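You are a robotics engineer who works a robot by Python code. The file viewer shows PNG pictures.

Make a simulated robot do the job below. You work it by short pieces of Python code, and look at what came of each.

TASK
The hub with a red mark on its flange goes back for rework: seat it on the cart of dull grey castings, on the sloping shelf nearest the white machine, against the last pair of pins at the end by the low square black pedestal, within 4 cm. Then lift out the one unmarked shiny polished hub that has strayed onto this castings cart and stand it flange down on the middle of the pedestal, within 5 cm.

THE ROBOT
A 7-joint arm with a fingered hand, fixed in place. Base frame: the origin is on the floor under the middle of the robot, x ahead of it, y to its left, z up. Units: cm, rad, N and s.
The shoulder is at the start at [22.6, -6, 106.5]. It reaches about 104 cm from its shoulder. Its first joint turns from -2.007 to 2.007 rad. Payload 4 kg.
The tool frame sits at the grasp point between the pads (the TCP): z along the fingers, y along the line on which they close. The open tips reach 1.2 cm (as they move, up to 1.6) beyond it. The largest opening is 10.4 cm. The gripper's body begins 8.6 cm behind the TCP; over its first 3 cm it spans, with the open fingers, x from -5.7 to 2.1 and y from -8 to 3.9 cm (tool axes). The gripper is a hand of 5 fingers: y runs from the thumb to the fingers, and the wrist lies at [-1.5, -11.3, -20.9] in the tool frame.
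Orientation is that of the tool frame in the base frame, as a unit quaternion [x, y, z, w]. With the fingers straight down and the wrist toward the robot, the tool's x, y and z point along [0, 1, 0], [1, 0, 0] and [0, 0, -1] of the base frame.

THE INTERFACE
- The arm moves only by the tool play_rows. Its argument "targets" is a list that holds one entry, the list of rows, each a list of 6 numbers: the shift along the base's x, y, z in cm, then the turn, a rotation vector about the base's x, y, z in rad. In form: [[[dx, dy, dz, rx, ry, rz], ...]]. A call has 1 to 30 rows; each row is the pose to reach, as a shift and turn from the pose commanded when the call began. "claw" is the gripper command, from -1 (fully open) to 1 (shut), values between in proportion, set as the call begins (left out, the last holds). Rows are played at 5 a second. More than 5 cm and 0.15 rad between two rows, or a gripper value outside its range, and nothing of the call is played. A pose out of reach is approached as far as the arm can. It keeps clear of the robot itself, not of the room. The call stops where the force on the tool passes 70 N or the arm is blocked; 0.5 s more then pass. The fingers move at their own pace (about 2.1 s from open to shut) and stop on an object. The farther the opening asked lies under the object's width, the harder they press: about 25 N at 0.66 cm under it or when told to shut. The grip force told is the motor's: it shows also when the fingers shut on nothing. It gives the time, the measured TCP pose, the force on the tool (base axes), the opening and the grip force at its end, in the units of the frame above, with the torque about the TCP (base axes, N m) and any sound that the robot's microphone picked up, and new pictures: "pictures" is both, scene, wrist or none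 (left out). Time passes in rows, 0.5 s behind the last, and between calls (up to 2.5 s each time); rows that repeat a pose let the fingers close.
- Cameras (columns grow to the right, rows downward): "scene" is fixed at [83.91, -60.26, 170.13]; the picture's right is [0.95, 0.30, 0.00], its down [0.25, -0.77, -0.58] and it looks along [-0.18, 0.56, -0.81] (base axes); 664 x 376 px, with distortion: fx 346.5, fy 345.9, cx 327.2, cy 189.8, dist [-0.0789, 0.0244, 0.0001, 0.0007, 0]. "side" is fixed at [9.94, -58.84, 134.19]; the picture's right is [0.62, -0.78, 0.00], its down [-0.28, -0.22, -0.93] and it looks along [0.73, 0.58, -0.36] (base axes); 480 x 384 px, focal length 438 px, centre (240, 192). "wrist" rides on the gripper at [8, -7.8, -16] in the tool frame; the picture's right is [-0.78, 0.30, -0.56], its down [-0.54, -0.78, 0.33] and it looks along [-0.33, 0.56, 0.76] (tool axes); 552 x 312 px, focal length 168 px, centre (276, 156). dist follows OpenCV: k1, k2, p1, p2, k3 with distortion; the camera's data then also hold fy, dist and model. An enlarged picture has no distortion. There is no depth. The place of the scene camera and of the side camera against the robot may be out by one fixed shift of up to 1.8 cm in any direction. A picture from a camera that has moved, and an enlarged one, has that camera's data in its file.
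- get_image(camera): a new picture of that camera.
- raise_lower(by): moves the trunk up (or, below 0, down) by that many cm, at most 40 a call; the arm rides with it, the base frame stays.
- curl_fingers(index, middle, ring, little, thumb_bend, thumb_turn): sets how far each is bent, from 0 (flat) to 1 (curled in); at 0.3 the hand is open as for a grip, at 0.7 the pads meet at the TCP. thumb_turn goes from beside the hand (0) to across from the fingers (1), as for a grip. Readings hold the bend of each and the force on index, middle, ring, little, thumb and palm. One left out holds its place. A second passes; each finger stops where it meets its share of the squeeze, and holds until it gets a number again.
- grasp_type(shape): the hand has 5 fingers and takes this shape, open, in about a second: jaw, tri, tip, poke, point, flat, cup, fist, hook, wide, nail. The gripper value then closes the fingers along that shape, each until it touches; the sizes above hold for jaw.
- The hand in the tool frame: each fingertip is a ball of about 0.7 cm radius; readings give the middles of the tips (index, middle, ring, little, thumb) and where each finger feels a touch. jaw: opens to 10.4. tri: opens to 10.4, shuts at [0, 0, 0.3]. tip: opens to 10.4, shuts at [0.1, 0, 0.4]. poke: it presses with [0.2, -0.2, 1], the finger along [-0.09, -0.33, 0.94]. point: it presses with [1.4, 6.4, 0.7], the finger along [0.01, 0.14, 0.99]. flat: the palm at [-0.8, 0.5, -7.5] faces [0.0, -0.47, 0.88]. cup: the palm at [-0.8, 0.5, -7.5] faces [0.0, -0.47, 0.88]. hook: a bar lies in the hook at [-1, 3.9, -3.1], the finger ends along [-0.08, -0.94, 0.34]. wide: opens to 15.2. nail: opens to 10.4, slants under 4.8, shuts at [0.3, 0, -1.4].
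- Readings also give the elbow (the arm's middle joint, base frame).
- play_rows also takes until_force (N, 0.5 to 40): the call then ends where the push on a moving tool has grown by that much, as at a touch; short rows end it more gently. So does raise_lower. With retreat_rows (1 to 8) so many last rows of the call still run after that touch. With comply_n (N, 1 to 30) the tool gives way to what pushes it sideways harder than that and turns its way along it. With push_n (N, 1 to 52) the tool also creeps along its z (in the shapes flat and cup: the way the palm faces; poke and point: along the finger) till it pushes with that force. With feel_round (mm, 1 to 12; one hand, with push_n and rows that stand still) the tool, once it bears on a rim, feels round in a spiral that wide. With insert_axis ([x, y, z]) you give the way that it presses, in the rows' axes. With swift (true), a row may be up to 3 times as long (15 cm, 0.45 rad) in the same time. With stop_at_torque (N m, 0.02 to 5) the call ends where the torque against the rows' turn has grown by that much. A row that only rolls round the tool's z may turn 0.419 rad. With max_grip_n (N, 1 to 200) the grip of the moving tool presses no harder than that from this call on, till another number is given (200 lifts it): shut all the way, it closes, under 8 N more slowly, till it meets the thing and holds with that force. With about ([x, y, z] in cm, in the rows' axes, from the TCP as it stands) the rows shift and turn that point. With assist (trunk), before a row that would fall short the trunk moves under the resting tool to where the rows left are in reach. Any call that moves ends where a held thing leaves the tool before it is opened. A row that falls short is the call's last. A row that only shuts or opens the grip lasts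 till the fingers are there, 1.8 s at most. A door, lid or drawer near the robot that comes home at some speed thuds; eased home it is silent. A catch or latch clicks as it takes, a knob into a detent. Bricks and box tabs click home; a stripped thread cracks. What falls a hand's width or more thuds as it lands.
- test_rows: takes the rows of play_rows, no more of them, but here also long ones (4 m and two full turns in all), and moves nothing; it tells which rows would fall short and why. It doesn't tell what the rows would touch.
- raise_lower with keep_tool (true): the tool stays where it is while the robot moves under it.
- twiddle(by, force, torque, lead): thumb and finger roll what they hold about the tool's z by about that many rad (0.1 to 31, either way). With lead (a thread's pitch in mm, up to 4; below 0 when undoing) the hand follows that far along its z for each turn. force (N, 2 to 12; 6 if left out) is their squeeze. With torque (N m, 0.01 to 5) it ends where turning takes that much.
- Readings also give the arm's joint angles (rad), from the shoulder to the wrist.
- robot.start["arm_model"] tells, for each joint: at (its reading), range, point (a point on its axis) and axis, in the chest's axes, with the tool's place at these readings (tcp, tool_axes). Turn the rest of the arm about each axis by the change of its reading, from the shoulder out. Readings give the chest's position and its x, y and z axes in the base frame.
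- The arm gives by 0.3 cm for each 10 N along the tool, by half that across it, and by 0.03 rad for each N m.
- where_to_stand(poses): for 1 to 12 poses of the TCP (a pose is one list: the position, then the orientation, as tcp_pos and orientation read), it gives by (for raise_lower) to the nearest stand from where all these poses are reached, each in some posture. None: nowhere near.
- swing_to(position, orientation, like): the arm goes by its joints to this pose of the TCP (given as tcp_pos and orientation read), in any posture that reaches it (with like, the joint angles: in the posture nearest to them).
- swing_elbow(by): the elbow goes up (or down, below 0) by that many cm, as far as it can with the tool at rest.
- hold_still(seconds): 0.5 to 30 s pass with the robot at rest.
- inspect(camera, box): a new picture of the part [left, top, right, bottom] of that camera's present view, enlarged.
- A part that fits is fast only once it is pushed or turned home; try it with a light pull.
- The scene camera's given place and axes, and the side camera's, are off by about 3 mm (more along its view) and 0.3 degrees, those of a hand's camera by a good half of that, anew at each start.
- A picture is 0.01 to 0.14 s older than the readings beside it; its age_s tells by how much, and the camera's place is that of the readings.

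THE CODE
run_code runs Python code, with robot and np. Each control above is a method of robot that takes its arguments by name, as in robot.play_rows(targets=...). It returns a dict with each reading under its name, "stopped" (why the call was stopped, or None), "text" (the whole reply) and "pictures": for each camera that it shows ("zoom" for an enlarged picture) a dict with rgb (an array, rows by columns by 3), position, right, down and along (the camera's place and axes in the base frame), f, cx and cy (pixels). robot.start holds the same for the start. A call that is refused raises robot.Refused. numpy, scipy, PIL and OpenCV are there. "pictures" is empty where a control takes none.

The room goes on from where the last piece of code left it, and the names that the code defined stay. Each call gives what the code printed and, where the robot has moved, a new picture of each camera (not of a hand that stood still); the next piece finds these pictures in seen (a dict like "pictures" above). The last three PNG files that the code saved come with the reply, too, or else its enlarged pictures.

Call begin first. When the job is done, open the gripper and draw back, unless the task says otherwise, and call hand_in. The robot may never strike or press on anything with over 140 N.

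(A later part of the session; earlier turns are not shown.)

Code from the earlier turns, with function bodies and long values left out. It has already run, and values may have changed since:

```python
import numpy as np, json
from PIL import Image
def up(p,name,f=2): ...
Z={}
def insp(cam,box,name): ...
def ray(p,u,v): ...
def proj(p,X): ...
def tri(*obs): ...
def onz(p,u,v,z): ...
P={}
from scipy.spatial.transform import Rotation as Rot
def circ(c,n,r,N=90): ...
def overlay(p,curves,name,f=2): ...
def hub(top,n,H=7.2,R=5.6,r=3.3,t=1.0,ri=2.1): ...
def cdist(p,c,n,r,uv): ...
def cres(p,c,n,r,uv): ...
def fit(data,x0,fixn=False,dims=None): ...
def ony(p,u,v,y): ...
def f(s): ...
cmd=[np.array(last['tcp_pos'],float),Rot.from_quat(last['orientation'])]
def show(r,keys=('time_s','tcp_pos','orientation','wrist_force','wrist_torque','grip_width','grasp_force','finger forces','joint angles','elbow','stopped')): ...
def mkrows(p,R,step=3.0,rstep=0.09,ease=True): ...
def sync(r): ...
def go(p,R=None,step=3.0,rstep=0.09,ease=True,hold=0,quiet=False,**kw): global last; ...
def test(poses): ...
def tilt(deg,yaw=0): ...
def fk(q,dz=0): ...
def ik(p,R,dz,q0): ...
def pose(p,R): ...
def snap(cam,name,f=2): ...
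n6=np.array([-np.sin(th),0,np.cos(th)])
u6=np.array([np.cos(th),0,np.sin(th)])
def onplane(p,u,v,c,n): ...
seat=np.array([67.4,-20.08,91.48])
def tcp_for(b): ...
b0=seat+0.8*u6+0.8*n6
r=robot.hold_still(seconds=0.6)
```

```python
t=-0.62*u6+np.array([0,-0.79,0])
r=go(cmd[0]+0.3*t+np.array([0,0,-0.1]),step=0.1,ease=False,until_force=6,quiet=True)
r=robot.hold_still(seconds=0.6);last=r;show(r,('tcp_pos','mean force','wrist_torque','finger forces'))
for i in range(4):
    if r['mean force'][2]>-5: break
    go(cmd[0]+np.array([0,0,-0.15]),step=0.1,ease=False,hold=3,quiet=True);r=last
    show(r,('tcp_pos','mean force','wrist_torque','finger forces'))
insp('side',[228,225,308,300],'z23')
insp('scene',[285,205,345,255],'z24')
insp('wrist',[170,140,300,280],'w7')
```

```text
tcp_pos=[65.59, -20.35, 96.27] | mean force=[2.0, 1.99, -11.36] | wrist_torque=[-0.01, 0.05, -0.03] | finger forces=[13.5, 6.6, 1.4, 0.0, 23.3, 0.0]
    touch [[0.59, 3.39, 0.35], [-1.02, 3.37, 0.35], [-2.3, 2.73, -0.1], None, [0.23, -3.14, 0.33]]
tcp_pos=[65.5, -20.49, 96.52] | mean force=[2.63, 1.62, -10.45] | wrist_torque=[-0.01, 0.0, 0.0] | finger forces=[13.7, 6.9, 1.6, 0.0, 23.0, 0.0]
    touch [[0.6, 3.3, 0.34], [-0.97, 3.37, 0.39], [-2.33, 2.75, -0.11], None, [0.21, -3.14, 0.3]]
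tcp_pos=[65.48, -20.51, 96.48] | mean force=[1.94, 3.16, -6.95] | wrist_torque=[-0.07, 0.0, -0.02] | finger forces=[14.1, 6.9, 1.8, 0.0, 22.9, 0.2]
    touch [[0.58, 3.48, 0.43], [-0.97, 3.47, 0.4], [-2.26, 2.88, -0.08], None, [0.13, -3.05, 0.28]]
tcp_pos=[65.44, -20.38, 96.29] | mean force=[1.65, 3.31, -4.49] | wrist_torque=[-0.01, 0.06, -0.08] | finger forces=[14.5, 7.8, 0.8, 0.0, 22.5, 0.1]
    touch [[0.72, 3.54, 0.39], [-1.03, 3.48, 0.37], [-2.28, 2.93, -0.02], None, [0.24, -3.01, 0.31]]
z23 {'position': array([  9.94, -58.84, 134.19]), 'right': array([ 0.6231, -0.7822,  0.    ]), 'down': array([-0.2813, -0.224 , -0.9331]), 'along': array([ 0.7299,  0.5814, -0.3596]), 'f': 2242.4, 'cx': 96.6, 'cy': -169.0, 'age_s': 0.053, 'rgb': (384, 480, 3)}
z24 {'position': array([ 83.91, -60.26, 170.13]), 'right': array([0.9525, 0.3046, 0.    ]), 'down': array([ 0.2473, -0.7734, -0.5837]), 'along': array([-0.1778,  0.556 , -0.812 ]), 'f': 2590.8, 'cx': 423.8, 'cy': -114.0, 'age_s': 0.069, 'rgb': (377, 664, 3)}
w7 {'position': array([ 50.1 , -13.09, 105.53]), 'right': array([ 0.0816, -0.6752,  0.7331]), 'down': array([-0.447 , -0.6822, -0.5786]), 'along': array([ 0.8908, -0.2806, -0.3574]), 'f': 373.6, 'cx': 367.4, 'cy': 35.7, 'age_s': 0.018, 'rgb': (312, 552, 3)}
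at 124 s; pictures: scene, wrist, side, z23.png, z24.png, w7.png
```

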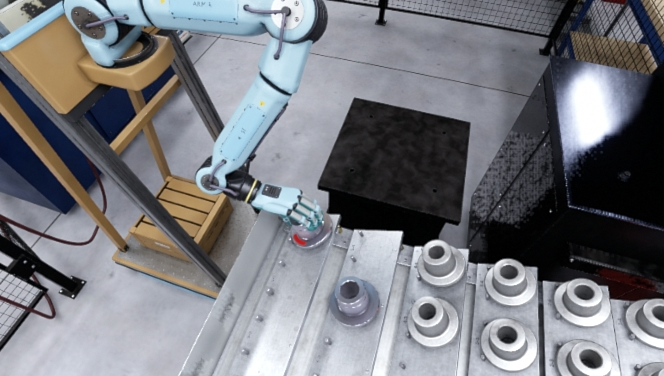

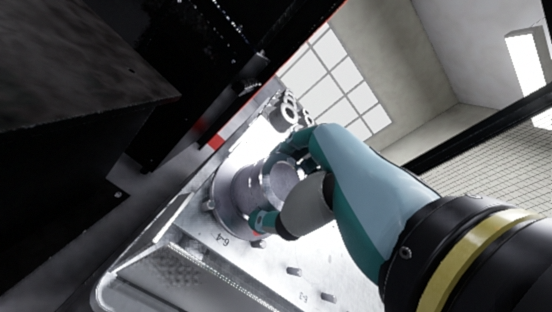

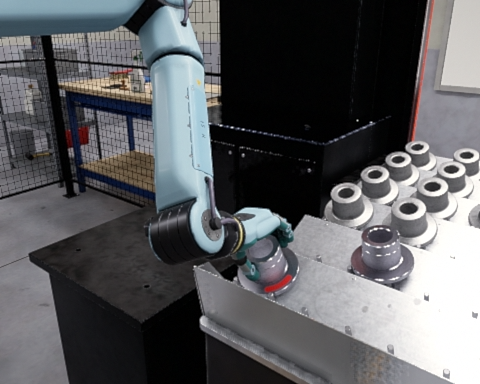

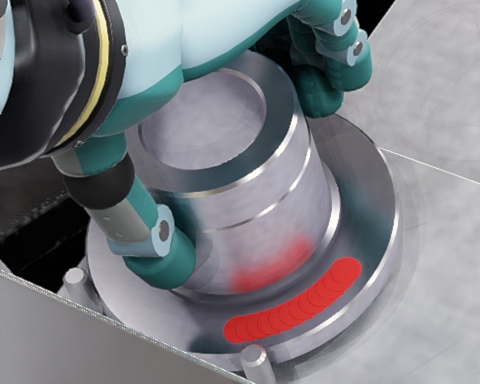

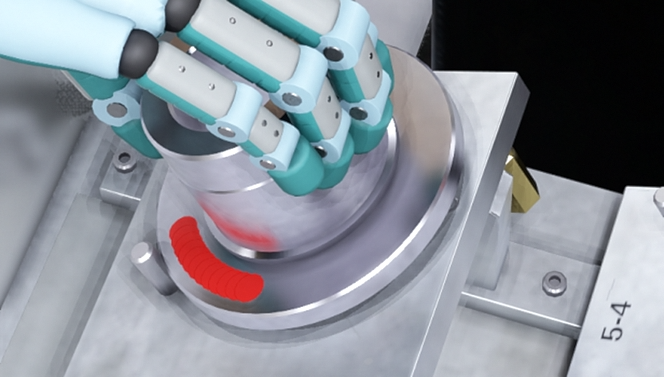

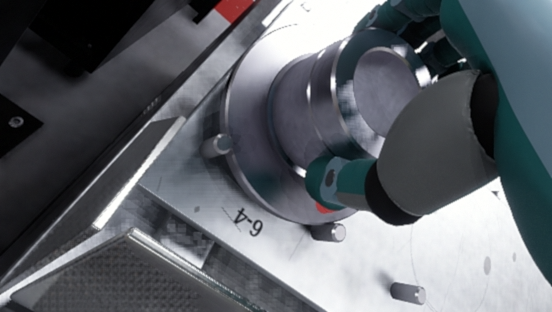

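```python
r=robot.play_rows(targets=[[[0]*6]*8],claw=-0.8);last=r;show(r);print(r['fingertips'],r['mean force'])
insp('side',[228,225,308,300],'z23')
insp('scene',[285,205,345,255],'z24')
insp('wrist',[170,140,300,280],'w7')
```

```text
time_s=128.6 | tcp_pos=[65.4, -20.4, 96.32] | orientation=[0.627, 0.737, 0.139, 0.211] | wrist_force=[-0.6, -0.2, -0.5] | wrist_torque=[0.02, -0.01, 0.01] | grip_width=9.43 | grasp_force=0.1 | finger forces=[0.0, 0.0, 0.0, 0.0, 0.1, 0.0] | joint angles=[-0.129, 1.433, -0.592, 2.244, -0.253, -1.721, 0.346] | elbow=[59.61, -2.68, 138.72] | stopped=None
[[0.61, 5.44, 0.42], [-1.11, 5.41, 0.38], [-2.67, 5.4, 0.0], [-4.22, 4.97, -1.59], [0.05, -5.5, 0.22]] [0.16, 0.23, -1.82]
z23 {'position': array([  9.94, -58.84, 134.19]), 'right': array([ 0.6231, -0.7822,  0.    ]), 'down': array([-0.2813, -0.224 , -0.9331]), 'along': array([ 0.7299,  0.5814, -0.3596]), 'f': 2242.4, 'cx': 96.6, 'cy': -169.0, 'age_s': 0.099, 'rgb': (384, 480, 3)}
z24 {'position': array([ 83.91, -60.26, 170.13]), 'right': array([0.9525, 0.3046, 0.    ]), 'down': array([ 0.2473, -0.7734, -0.5837]), 'along': array([-0.1778,  0.556 , -0.812 ]), 'f': 2590.8, 'cx': 423.8, 'cy': -114.0, 'age_s': 0.048, 'rgb': (377, 664, 3)}
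w7 {'position': array([ 50.02, -12.95, 105.59]), 'right': array([ 0.0802, -0.6764,  0.7321]), 'down': array([-0.4474, -0.6808, -0.5799]), 'along': array([ 0.8907, -0.281 , -0.3573]), 'f': 373.6, 'cx': 367.4, 'cy': 35.7, 'age_s': 0.031, 'rgb': (312, 552, 3)}
at 129 s; pictures: scene, wrist, side, z23.png, z24.png, w7.png
```

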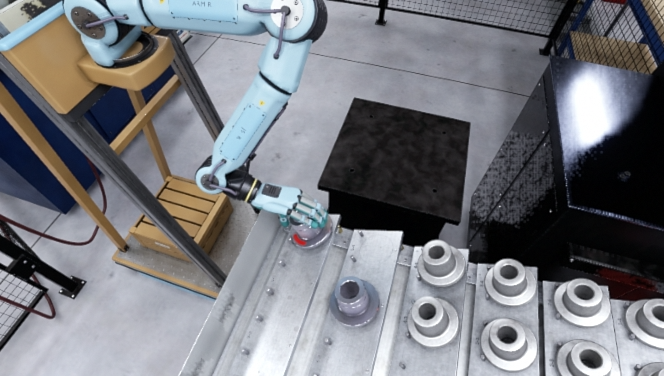

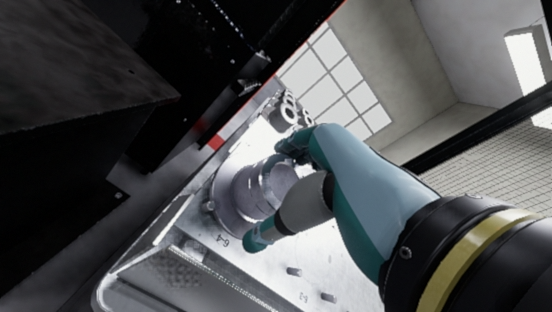

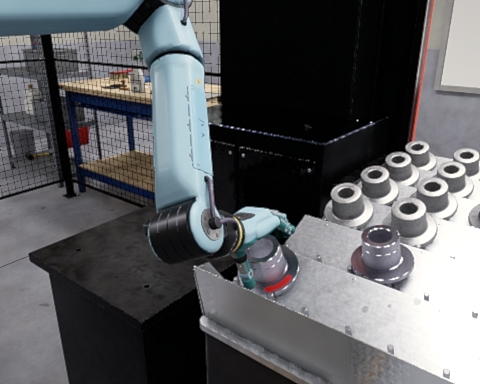

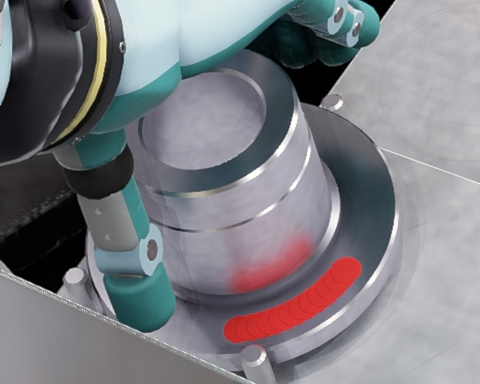

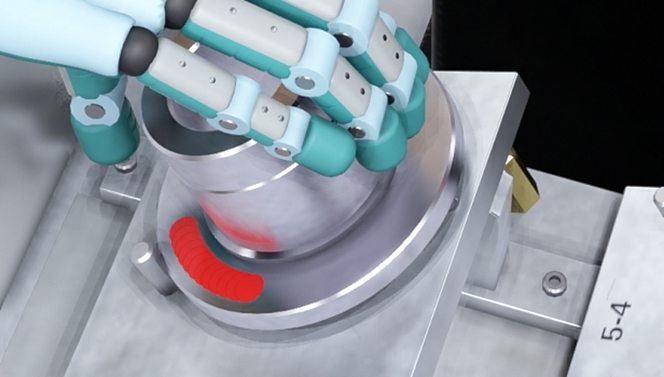

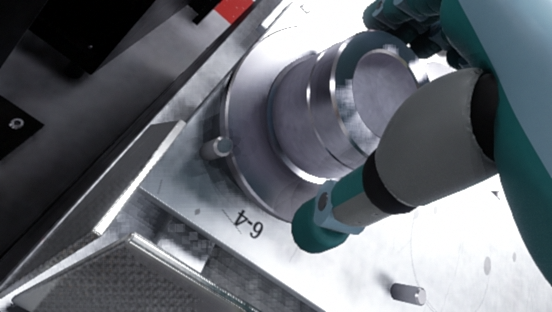

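```python
r=go(cmd[0]+6.5*n6,step=1.2,ease=False,until_force=6)
ns=np.array([-0.27,0.065,1]);ns/=np.linalg.norm(ns)
ax=np.cross([0,0,1],ns);Rst=Rot.from_rotvec(ax/np.linalg.norm(ax)*np.arccos(ns[2]))*tilt(0,0)
SH=np.array([0.35,-0.4,0.3])
st=P['stray']+SH
test([([67,-22,111],tilt(20,8)),(st+11*ns,Rst),(st-3*ns,Rst),(st+np.array([0,0,10]),Rst)])
if not r['stopped']:
    go([67,-22,111],tilt(20,8),step=2.5,claw=-1)
    go(st+11*ns,Rst,step=2.5,hold=2)
    insp('side',[228,225,308,300],'z23')
    insp('scene',[285,200,345,255],'z24')
    insp('wrist',[160,130,300,270],'w8')
    overlay(Z['w8'],hub(st,ns,H=6.55,r=3.23,ri=2.17),'a.png',2)
```

```text
time_s=131.7 | tcp_pos=[62.58, -20.52, 101.65] | orientation=[0.629, 0.737, 0.134, 0.209] | wrist_force=[0.4, 0.1, 0.5] | wrist_torque=[-0.02, -0.01, 0.0] | grip_width=9.43 | grasp_force=0.0 | finger forces=[0.0, 0.0, 0.0, 0.0, 0.1, 0.0] | joint angles=[-0.14, 1.337, -0.661, 2.391, -0.337, -1.78, 0.34] | elbow=[59.0, -2.79, 143.01] | stopped=None
every row is in reach
fingertips at the last pose, as now bent (base frame): [[86.3, -34.4, 109.9], [86.3, -36.1, 110.0], [86.2, -37.6, 110.4], [85.4, -39.0, 112.0], [75.8, -35.0, 107.2]]
time_s=133.5 | tcp_pos=[66.9, -21.9, 110.94] | orientation=[0.646, 0.744, 0.113, 0.13] | wrist_force=[0.2, -0.5, 0.1] | wrist_torque=[0.0, 0.02, -0.01] | grip_width=9.84 | grasp_force=0.1 | finger forces=[0.0, 0.1, 0.1, 0.0, 0.1, 0.0] | joint angles=[-0.236, 1.063, -0.881, 2.347, -0.665, -1.431, 0.593] | elbow=[55.19, 0.08, 154.7] | stopped=None
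time_s=136.1 | tcp_pos=[78.13, -34.34, 109.61] | orientation=[0.7, 0.701, 0.073, 0.114] | wrist_force=[0.4, 0.3, 0.0] | wrist_torque=[0.02, -0.02, 0.02] | grip_width=9.84 | grasp_force=0.0 | finger forces=[0.0, 0.0, 0.1, 0.0, 0.0, 0.0] | joint angles=[-0.079, 1.157, -0.894, 1.883, -0.768, -1.1, 0.908] | elbow=[57.18, -5.93, 151.22] | stopped=None
z23 {'position': array([  9.94, -58.84, 134.19]), 'right': array([ 0.6231, -0.7822,  0.    ]), 'down': array([-0.2813, -0.224 , -0.9331]), 'along': array([ 0.7299,  0.5814, -0.3596]), 'f': 2242.4, 'cx': 96.6, 'cy': -169.0, 'age_s': 0.099, 'rgb': (384, 480, 3)}
z24 {'position': array([ 83.91, -60.26, 170.13]), 'right': array([0.9525, 0.3046, 0.    ]), 'down': array([ 0.2473, -0.7734, -0.5837]), 'along': array([-0.1778,  0.556 , -0.812 ]), 'f': 2356.0, 'cx': 415.5, 'cy': -69.5, 'age_s': 0.049, 'rgb': (377, 664, 3)}
w8 {'position': array([ 66.49, -25.58, 122.47]), 'right': array([ 0.1364, -0.7395,  0.6592]), 'down': array([-0.6669, -0.5606, -0.4908]), 'along': array([ 0.7326, -0.3727, -0.5696]), 'f': 373.6, 'cx': 378.5, 'cy': 57.9, 'age_s': 0.031, 'rgb': (312, 552, 3)}
at 136 s; pictures: scene, wrist, side, z24.png, w8.png, a.png
```

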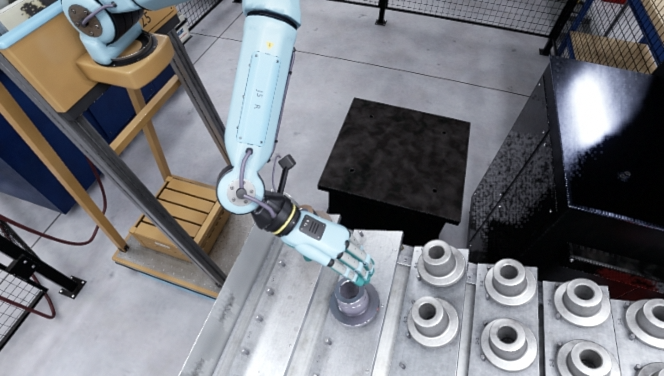

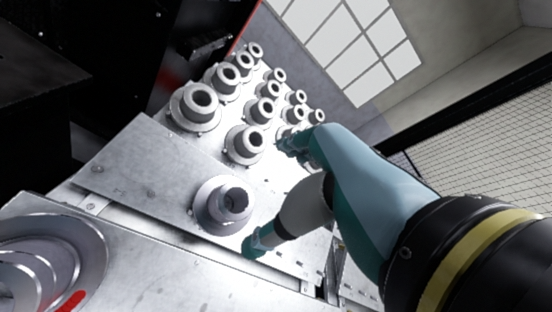

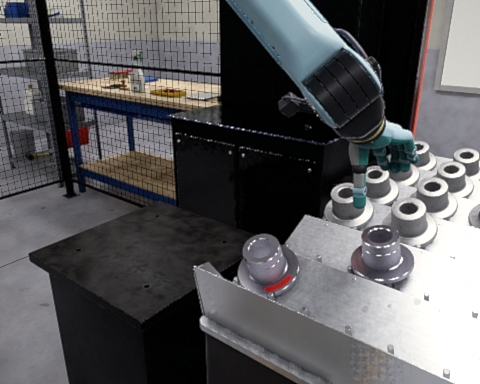

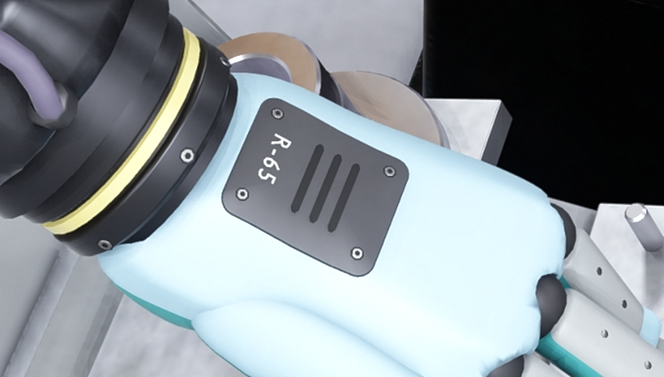

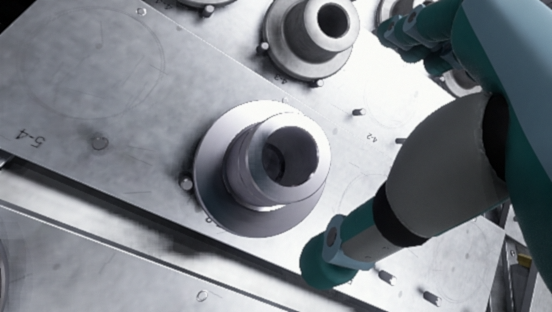

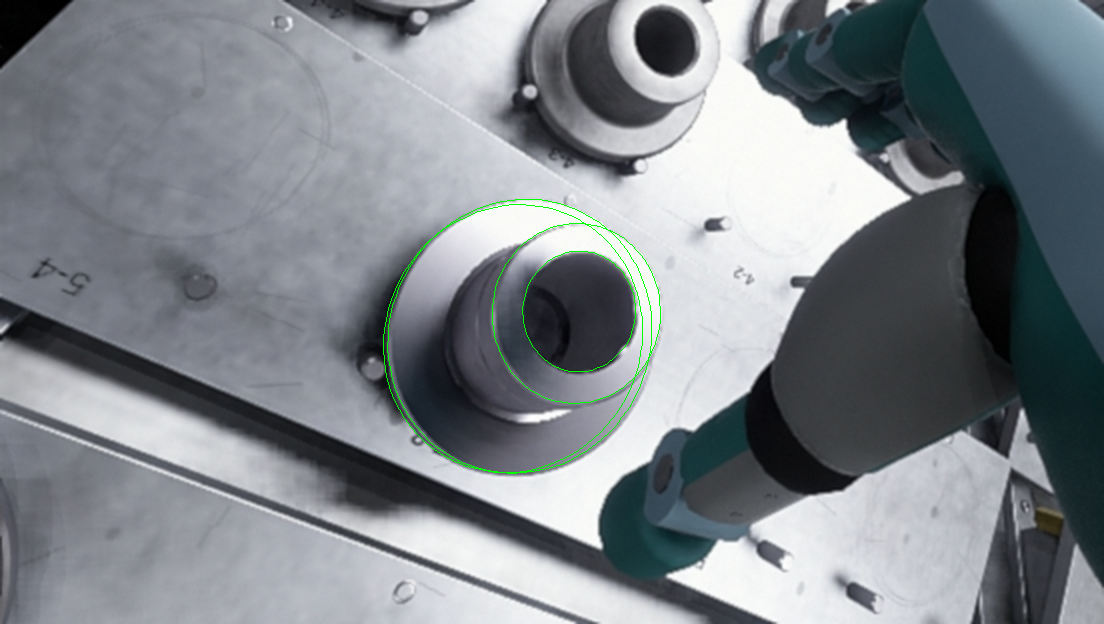

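```python
M=Rst.as_matrix();G=st-3.1*ns+0.25*M[:,0]-0.25*M[:,1];print(G)
go(G+6*ns,Rst,step=1.5,claw=-0.85,hold=2)
insp('wrist',[180,120,330,270],'w8')
overlay(Z['w8'],hub(st,ns,H=6.55,r=3.23,ri=2.17),'a.png',2)
insp('side',[320,180,440,300],'z25')
```

```text
[ 81.59716941 -35.02672597  95.92234931]
time_s=138.6 | tcp_pos=[80.06, -34.55, 101.6] | orientation=[0.7, 0.701, 0.073, 0.114] | wrist_force=[-0.7, 0.0, 0.2] | wrist_torque=[-0.01, 0.04, -0.02] | grip_width=9.55 | grasp_force=0.1 | finger forces=[0.0, 0.0, 0.0, 0.0, 0.0, 0.0] | joint angles=[-0.031, 1.309, -0.817, 1.758, -0.649, -1.08, 0.866] | elbow=[58.91, -7.73, 144.58] | stopped=None
w8 {'position': array([ 68.42, -25.84, 114.6 ]), 'right': array([ 0.1356, -0.7403,  0.6585]), 'down': array([-0.6665, -0.5599, -0.4923]), 'along': array([ 0.7332, -0.3721, -0.5692]), 'f': 348.7, 'cx': 319.7, 'cy': 74.9, 'age_s': 0.044, 'rgb': (312, 552, 3)}
z25 {'position': array([  9.94, -58.84, 134.19]), 'right': array([ 0.6231, -0.7822,  0.    ]), 'down': array([-0.2813, -0.224 , -0.9331]), 'along': array([ 0.7299,  0.5814, -0.3596]), 'f': 1401.5, 'cx': -208.0, 'cy': 38.4, 'age_s': 0.079, 'rgb': (384, 480, 3)}
at 139 s; pictures: scene, wrist, side, w8.png, a.png, z25.png
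```

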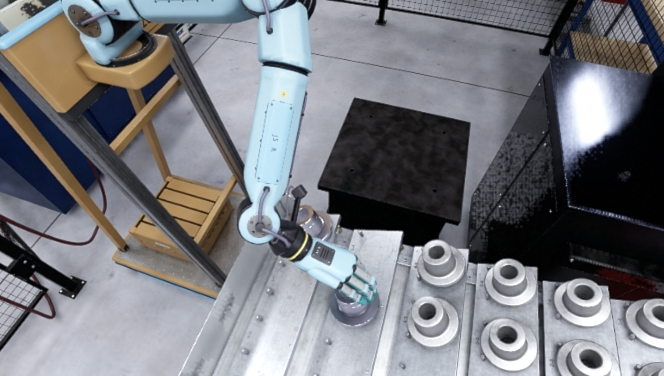

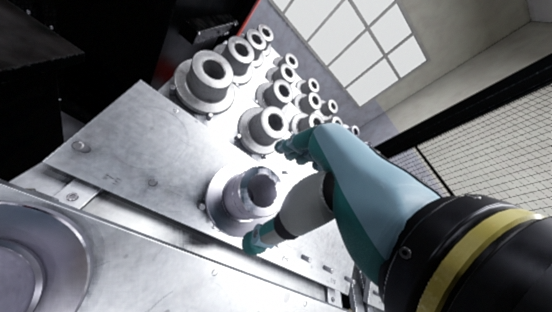

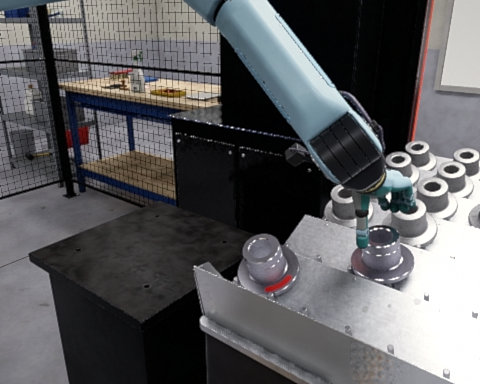

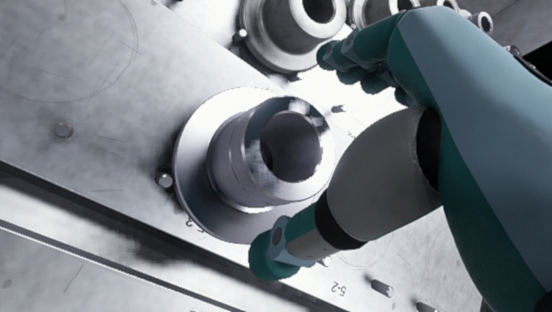

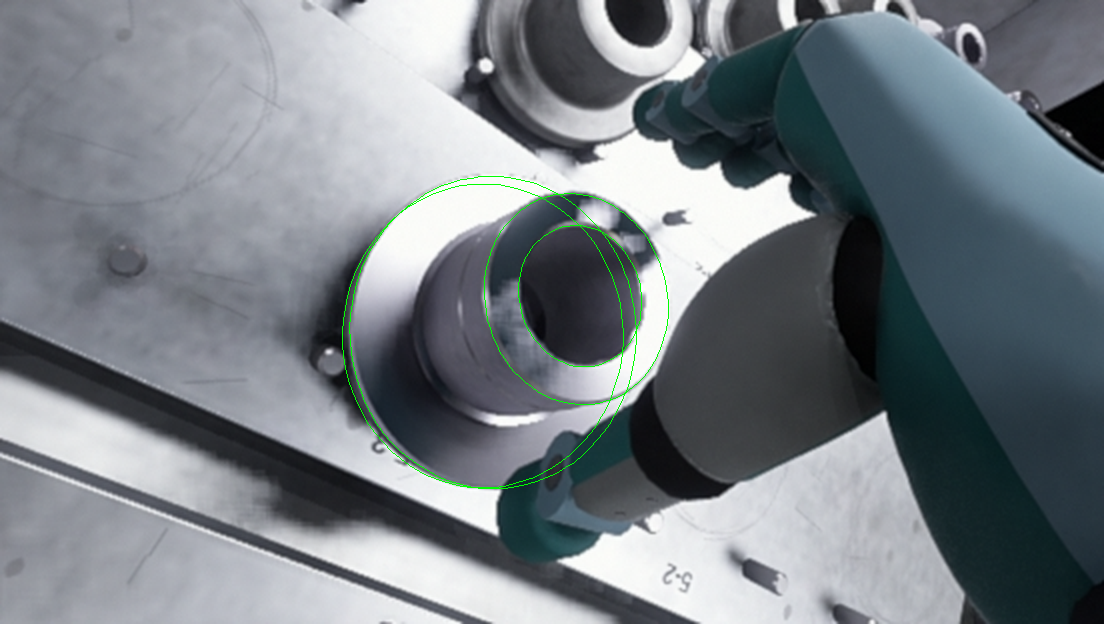

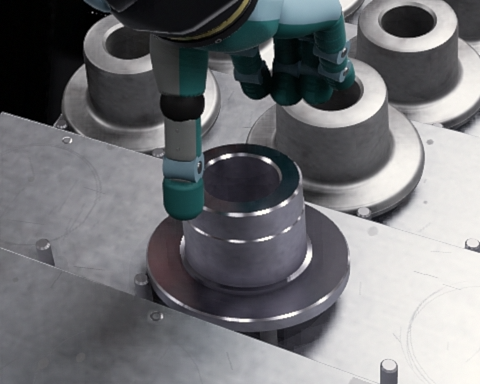

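```python
go(G+np.array([0,-0.08,0.08]),Rst,step=0.8,ease=False,until_force=5,hold=1)
insp('wrist',[190,110,350,280],'w8')
overlay(Z['w8'],hub(st,ns,H=6.55,r=3.23,ri=2.17),'a.png',2)
insp('side',[320,180,440,300],'z25')
insp('scene',[310,255,400,335],'z26')
```

```text
time_s=141.4 | tcp_pos=[81.7, -35.2, 95.95] | orientation=[0.7, 0.701, 0.073, 0.114] | wrist_force=[0.9, -0.4, 0.0] | wrist_torque=[-0.01, 0.01, 0.01] | grip_width=9.55 | grasp_force=0.0 | finger forces=[0.1, 0.0, 0.1, 0.0, 0.0, 0.0] | joint angles=[0.003, 1.415, -0.775, 1.639, -0.586, -1.049, 0.855] | elbow=[59.35, -8.6, 139.81] | stopped=None
w8 {'position': array([ 70.03, -26.41, 108.82]), 'right': array([ 0.1343, -0.7394,  0.6598]), 'down': array([-0.6659, -0.5605, -0.4924]), 'along': array([ 0.7339, -0.3732, -0.5676]), 'f': 307.6, 'cx': 287.0, 'cy': 84.4, 'age_s': 0.019, 'rgb': (312, 552, 3)}
z25 {'position': array([  9.94, -58.84, 134.19]), 'right': array([ 0.6231, -0.7822,  0.    ]), 'down': array([-0.2813, -0.224 , -0.9331]), 'along': array([ 0.7299,  0.5814, -0.3596]), 'f': 1401.5, 'cx': -208.0, 'cy': 38.4, 'age_s': 0.087, 'rgb': (384, 480, 3)}
z26 {'position': array([ 83.91, -60.26, 170.13]), 'right': array([0.9525, 0.3046, 0.    ]), 'down': array([ 0.2473, -0.7734, -0.5837]), 'along': array([-0.1778,  0.556 , -0.812 ]), 'f': 1585.5, 'cx': 202.8, 'cy': -299.9, 'age_s': 0.036, 'rgb': (377, 664, 3)}
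at 141 s; pictures: scene, wrist, side, a.png, z25.png, z26.png
```

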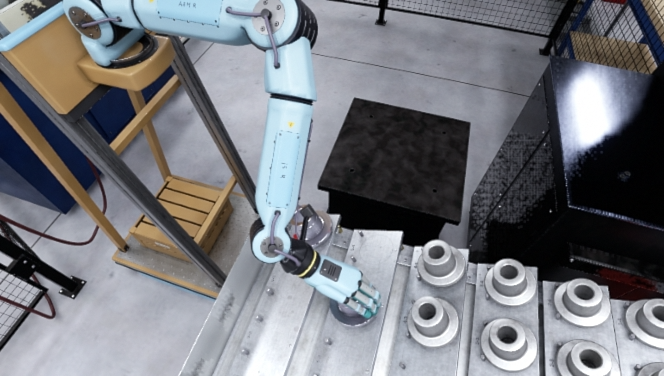

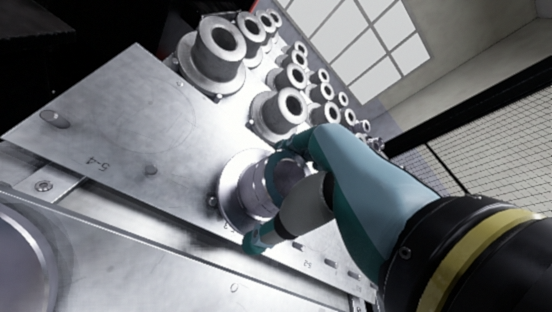

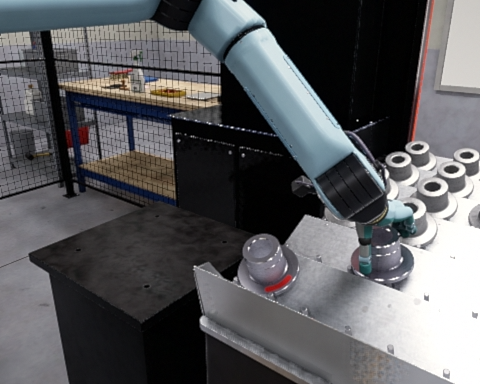

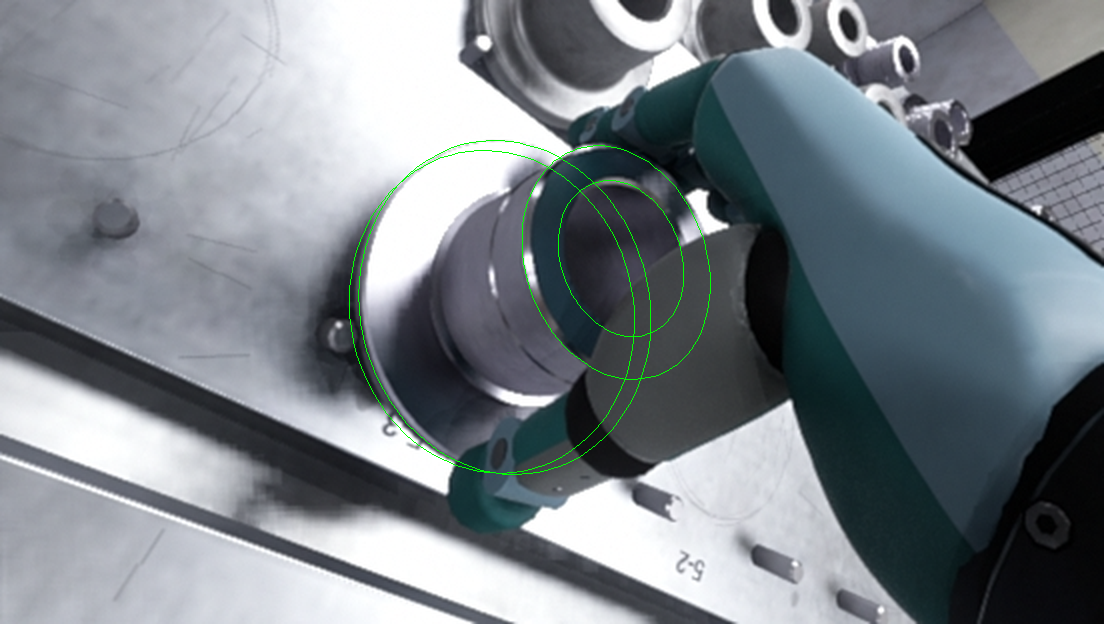

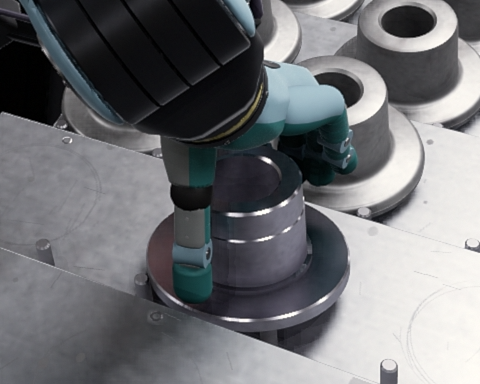

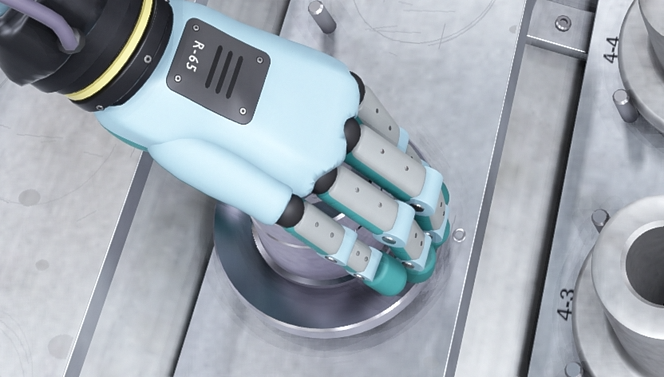

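```python
go(cmd[0]+0.17*M[:,0]-0.15*M[:,1],Rst,hold=1)
r=robot.play_rows(targets=[[[0]*6]*12],claw=1);last=r;print(r['text'])
insp('wrist',[190,110,350,280],'w8')
insp('side',[320,180,440,300],'z25')
insp('scene',[310,255,400,335],'z26')
```

```text
time_s=142.2 | tcp_pos=[81.42, -34.82, 95.83] | orientation=[0.7, 0.701, 0.073, 0.114] | wrist_force=[0.5, 0.0, 0.4] | wrist_torque=[-0.02, 0.01, -0.04] | grip_width=9.55 | grasp_force=0.1 | finger forces=[0.5, 0.1, 0.1, 0.0, 0.1, 0.0] | joint angles=[0.0, 1.414, -0.773, 1.646, -0.583, -1.051, 0.85] | elbow=[59.41, -8.63, 139.79] | stopped=None
    touch [[0.55, 3.79, -3.06], None, None, None, None]
time_s: 146.5
tcp_pos: [81.4, -34.9, 95.74]
orientation: [0.7, 0.701, 0.069, 0.113]
wrist_force: [-4.6, 0.7, -0.5]
mean force: [-1.57, 0.71, 0.12]
wrist_torque: [-0.09, 0.14, 0.01]
grip_width: 5.94
grasp_force: 25.3
shape: jaw
bend: [0.41, 0.41, 0.44, 0.44, 0.56, 1.0]
finger forces: [7.6, 10.5, 0.1, 0.1, 22.5, 0.1]
fingertips: [[0.64, 4.4, 0.49], [-1.13, 4.52, 0.37], [-2.75, 4.16, -0.03], [-4.37, 4.42, -1.32], [0.05, -3.09, 0.29]]
touch: [[0.47, 3.96, 0.53], [-0.99, 4.14, 0.42], -, -, [0.01, -2.51, 0.29]]
joint angles: [-0.002, 1.415, -0.775, 1.649, -0.586, -1.049, 0.85]
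elbow: [59.46, -8.74, 139.61]
joints allow a turn about the tool's z of: [3.84, -4.538]
trunk travel left (down, up): [-89.5, 1.5]
chest position: [17.29, 0.01, 135.86]
chest axes: [[1.0, 0.0, -0.0008], [0.0, 1.0, 0.0005], [0.0008, -0.0005, 1.0]]
w8 {'position': array([ 69.81, -26.03, 108.69]), 'right': array([ 0.14  , -0.7371,  0.6612]), 'down': array([-0.6697, -0.5624, -0.4851]), 'along': array([ 0.7294, -0.3749, -0.5723]), 'f': 307.6, 'cx': 287.0, 'cy': 84.4, 'age_s': 0.047, 'rgb': (312, 552, 3)}
z25 {'position': array([  9.94, -58.84, 134.19]), 'right': array([ 0.6231, -0.7822,  0.    ]), 'down': array([-0.2813, -0.224 , -0.9331]), 'along': array([ 0.7299,  0.5814, -0.3596]), 'f': 1401.5, 'cx': -208.0, 'cy': 38.4, 'age_s': 0.082, 'rgb': (384, 480, 3)}
z26 {'position': array([ 83.91, -60.26, 170.13]), 'right': array([0.9525, 0.3046, 0.    ]), 'down': array([ 0.2473, -0.7734, -0.5837]), 'along': array([-0.1778,  0.556 , -0.812 ]), 'f': 1585.5, 'cx': 202.8, 'cy': -299.9, 'age_s': 0.097, 'rgb': (377, 664, 3)}
at 147 s; pictures: scene, wrist, side, w8.png, z25.png, z26.png
```

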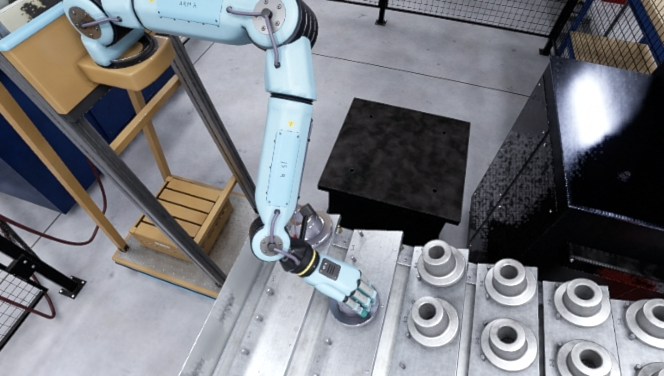

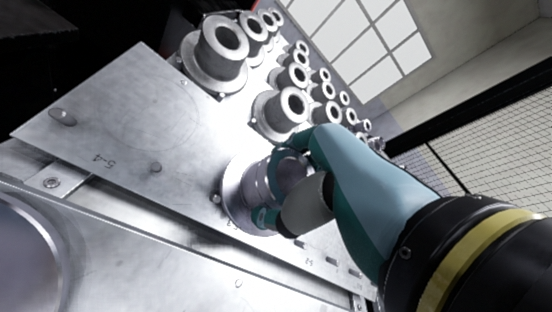

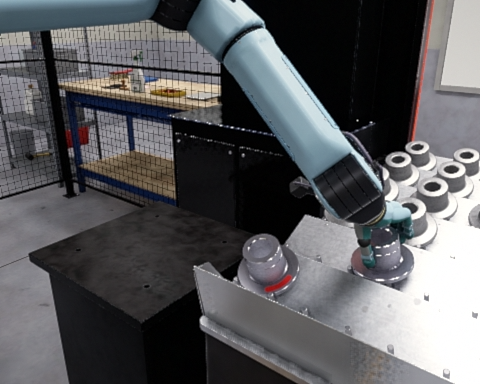

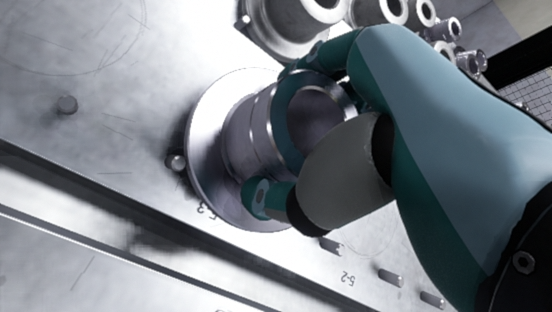

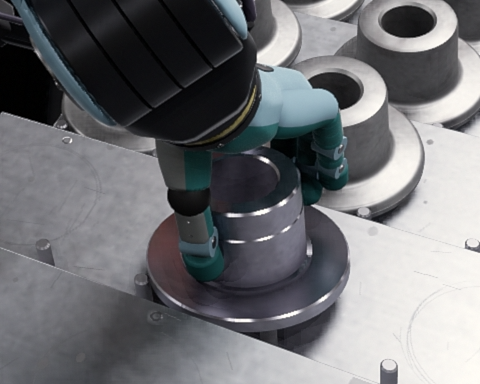

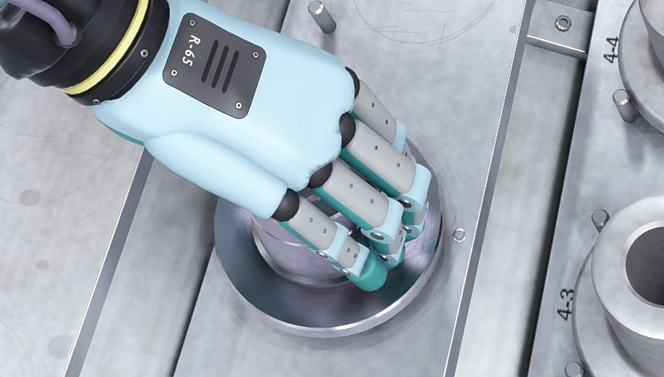

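```python
r=go(cmd[0]+np.array([-0.3,0,3.0]),step=0.6,hold=3)
print(last['mean force'],last['fingertips'])
insp('wrist',[190,110,350,280],'w9')
insp('side',[320,180,440,300],'z25')
insp('scene',[310,255,400,335],'z26')
```

```text
time_s=148.8 | tcp_pos=[81.09, -34.69, 98.78] | orientation=[0.7, 0.701, 0.07, 0.114] | wrist_force=[-0.8, 0.0, -16.9] | wrist_torque=[0.04, 0.24, 0.0] | grip_width=5.95 | grasp_force=24.8 | finger forces=[7.3, 8.4, 1.8, 0.0, 19.8, 0.0] | joint angles=[-0.01, 1.351, -0.787, 1.698, -0.63, -1.052, 0.86] | elbow=[59.41, -8.32, 142.38] | stopped=None
    touch [[0.48, 3.79, 0.6], [-1.09, 4.04, 0.41], [-2.59, 3.63, -0.07], None, [0.11, -2.55, 0.38]]
[0.07, 0.05, -17.46] [[0.62, 4.21, 0.61], [-1.28, 4.61, 0.47], [-2.77, 4.08, -0.01], [-4.37, 4.42, -1.32], [0.24, -2.94, 0.34]]
w9 {'position': array([ 69.57, -25.99, 111.81]), 'right': array([ 0.141 , -0.7387,  0.6592]), 'down': array([-0.6679, -0.5624, -0.4874]), 'along': array([ 0.7308, -0.3716, -0.5726]), 'f': 307.6, 'cx': 287.0, 'cy': 84.4, 'age_s': 0.043, 'rgb': (312, 552, 3)}
z25 {'position': array([  9.94, -58.84, 134.19]), 'right': array([ 0.6231, -0.7822,  0.    ]), 'down': array([-0.2813, -0.224 , -0.9331]), 'along': array([ 0.7299,  0.5814, -0.3596]), 'f': 1401.5, 'cx': -208.0, 'cy': 38.4, 'age_s': 0.044, 'rgb': (384, 480, 3)}
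z26 {'position': array([ 83.91, -60.26, 170.13]), 'right': array([0.9525, 0.3046, 0.    ]), 'down': array([ 0.2473, -0.7734, -0.5837]), 'along': array([-0.1778,  0.556 , -0.812 ]), 'f': 1585.5, 'cx': 202.8, 'cy': -299.9, 'age_s': 0.06, 'rgb': (377, 664, 3)}
at 149 s; pictures: scene, wrist, side, w9.png, z25.png, z26.png
```

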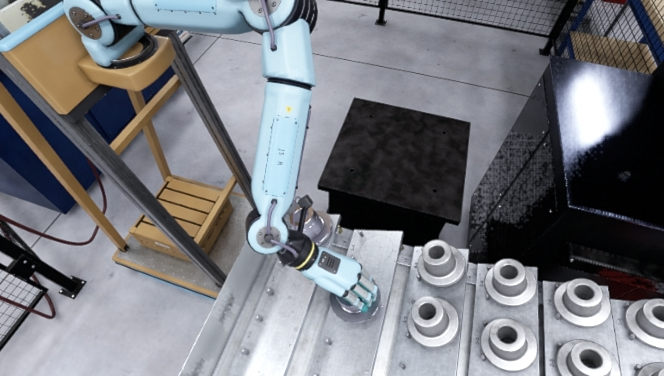

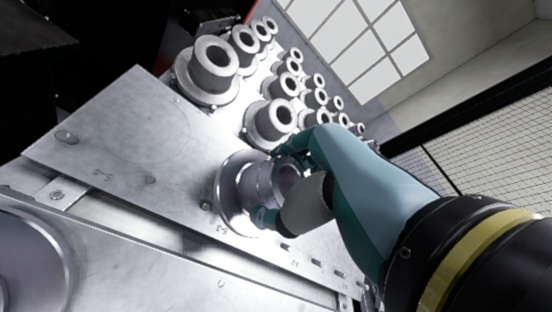

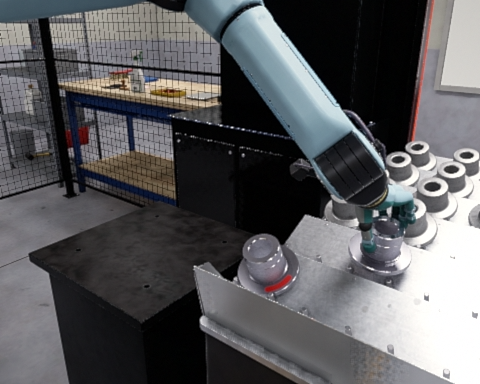

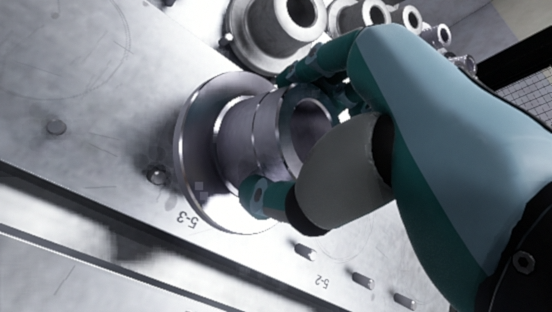

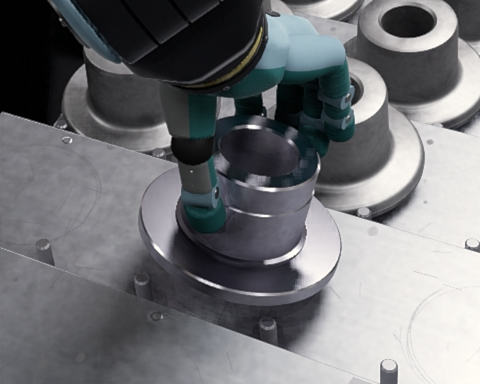

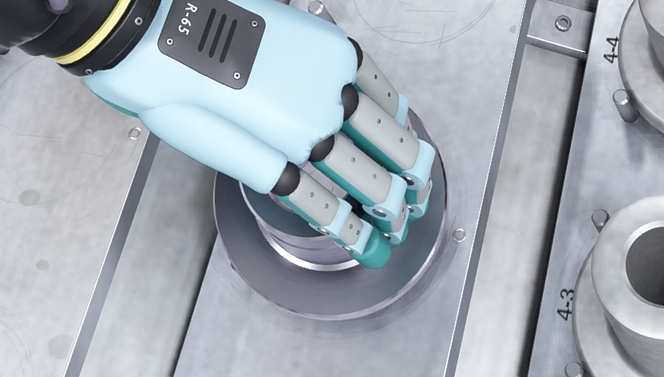

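```python
r=robot.hold_still(seconds=3);last=r;show(r);print(r['fingertips'])
insp('wrist',[190,110,350,280],'w10')
insp('side',[340,205,420,285],'z27')
insp('scene',[325,275,390,330],'z28')
Image.fromarray(np.vstack([Z['w9']['rgb'],Z['w10']['rgb']])).resize((828,936),Image.LANCZOS).save('a.png')
up(Z['z27'],'b.png');up(Z['z28'],'c.png')
```

```text
time_s=151.8 | tcp_pos=[81.09, -34.7, 98.77] | orientation=[0.7, 0.702, 0.071, 0.112] | wrist_force=[0.3, 1.2, -17.5] | wrist_torque=[0.09, 0.21, 0.01] | grip_width=5.95 | grasp_force=25.2 | finger forces=[7.3, 8.5, 1.7, 0.1, 19.9, 0.0] | joint angles=[-0.01, 1.351, -0.787, 1.696, -0.63, -1.052, 0.86] | elbow=[59.41, -8.32, 142.38] | stopped=None
    touch [[0.57, 3.81, 0.57], [-1.1, 4.06, 0.41], [-2.61, 3.6, 0.06], None, [0.09, -2.58, 0.47]]
[[0.62, 4.21, 0.61], [-1.28, 4.61, 0.47], [-2.77, 4.08, -0.01], [-4.37, 4.42, -1.32], [0.24, -2.94, 0.34]]
w10 {'position': array([ 69.57, -26.  , 111.8 ]), 'right': array([ 0.1409, -0.7387,  0.6592]), 'down': array([-0.668 , -0.5623, -0.4875]), 'along': array([ 0.7307, -0.3717, -0.5726]), 'f': 307.6, 'cx': 287.0, 'cy': 84.4, 'age_s': 0.037, 'rgb': (312, 552, 3)}
z27 {'position': array([  9.94, -58.84, 134.19]), 'right': array([ 0.6231, -0.7822,  0.    ]), 'down': array([-0.2813, -0.224 , -0.9331]), 'along': array([ 0.7299,  0.5814, -0.3596]), 'f': 2102.2, 'cx': -432.0, 'cy': -62.4, 'age_s': 0.039, 'rgb': (384, 480, 3)}
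z28 {'position': array([ 83.91, -60.26, 170.13]), 'right': array([0.9525, 0.3046, 0.    ]), 'down': array([ 0.2473, -0.7734, -0.5837]), 'along': array([-0.1778,  0.556 , -0.812 ]), 'f': 2298.5, 'cx': 128.1, 'cy': -569.1, 'age_s': 0.055, 'rgb': (377, 664, 3)}
at 152 s; pictures: scene, wrist, side, a.png, b.png, c.png
```

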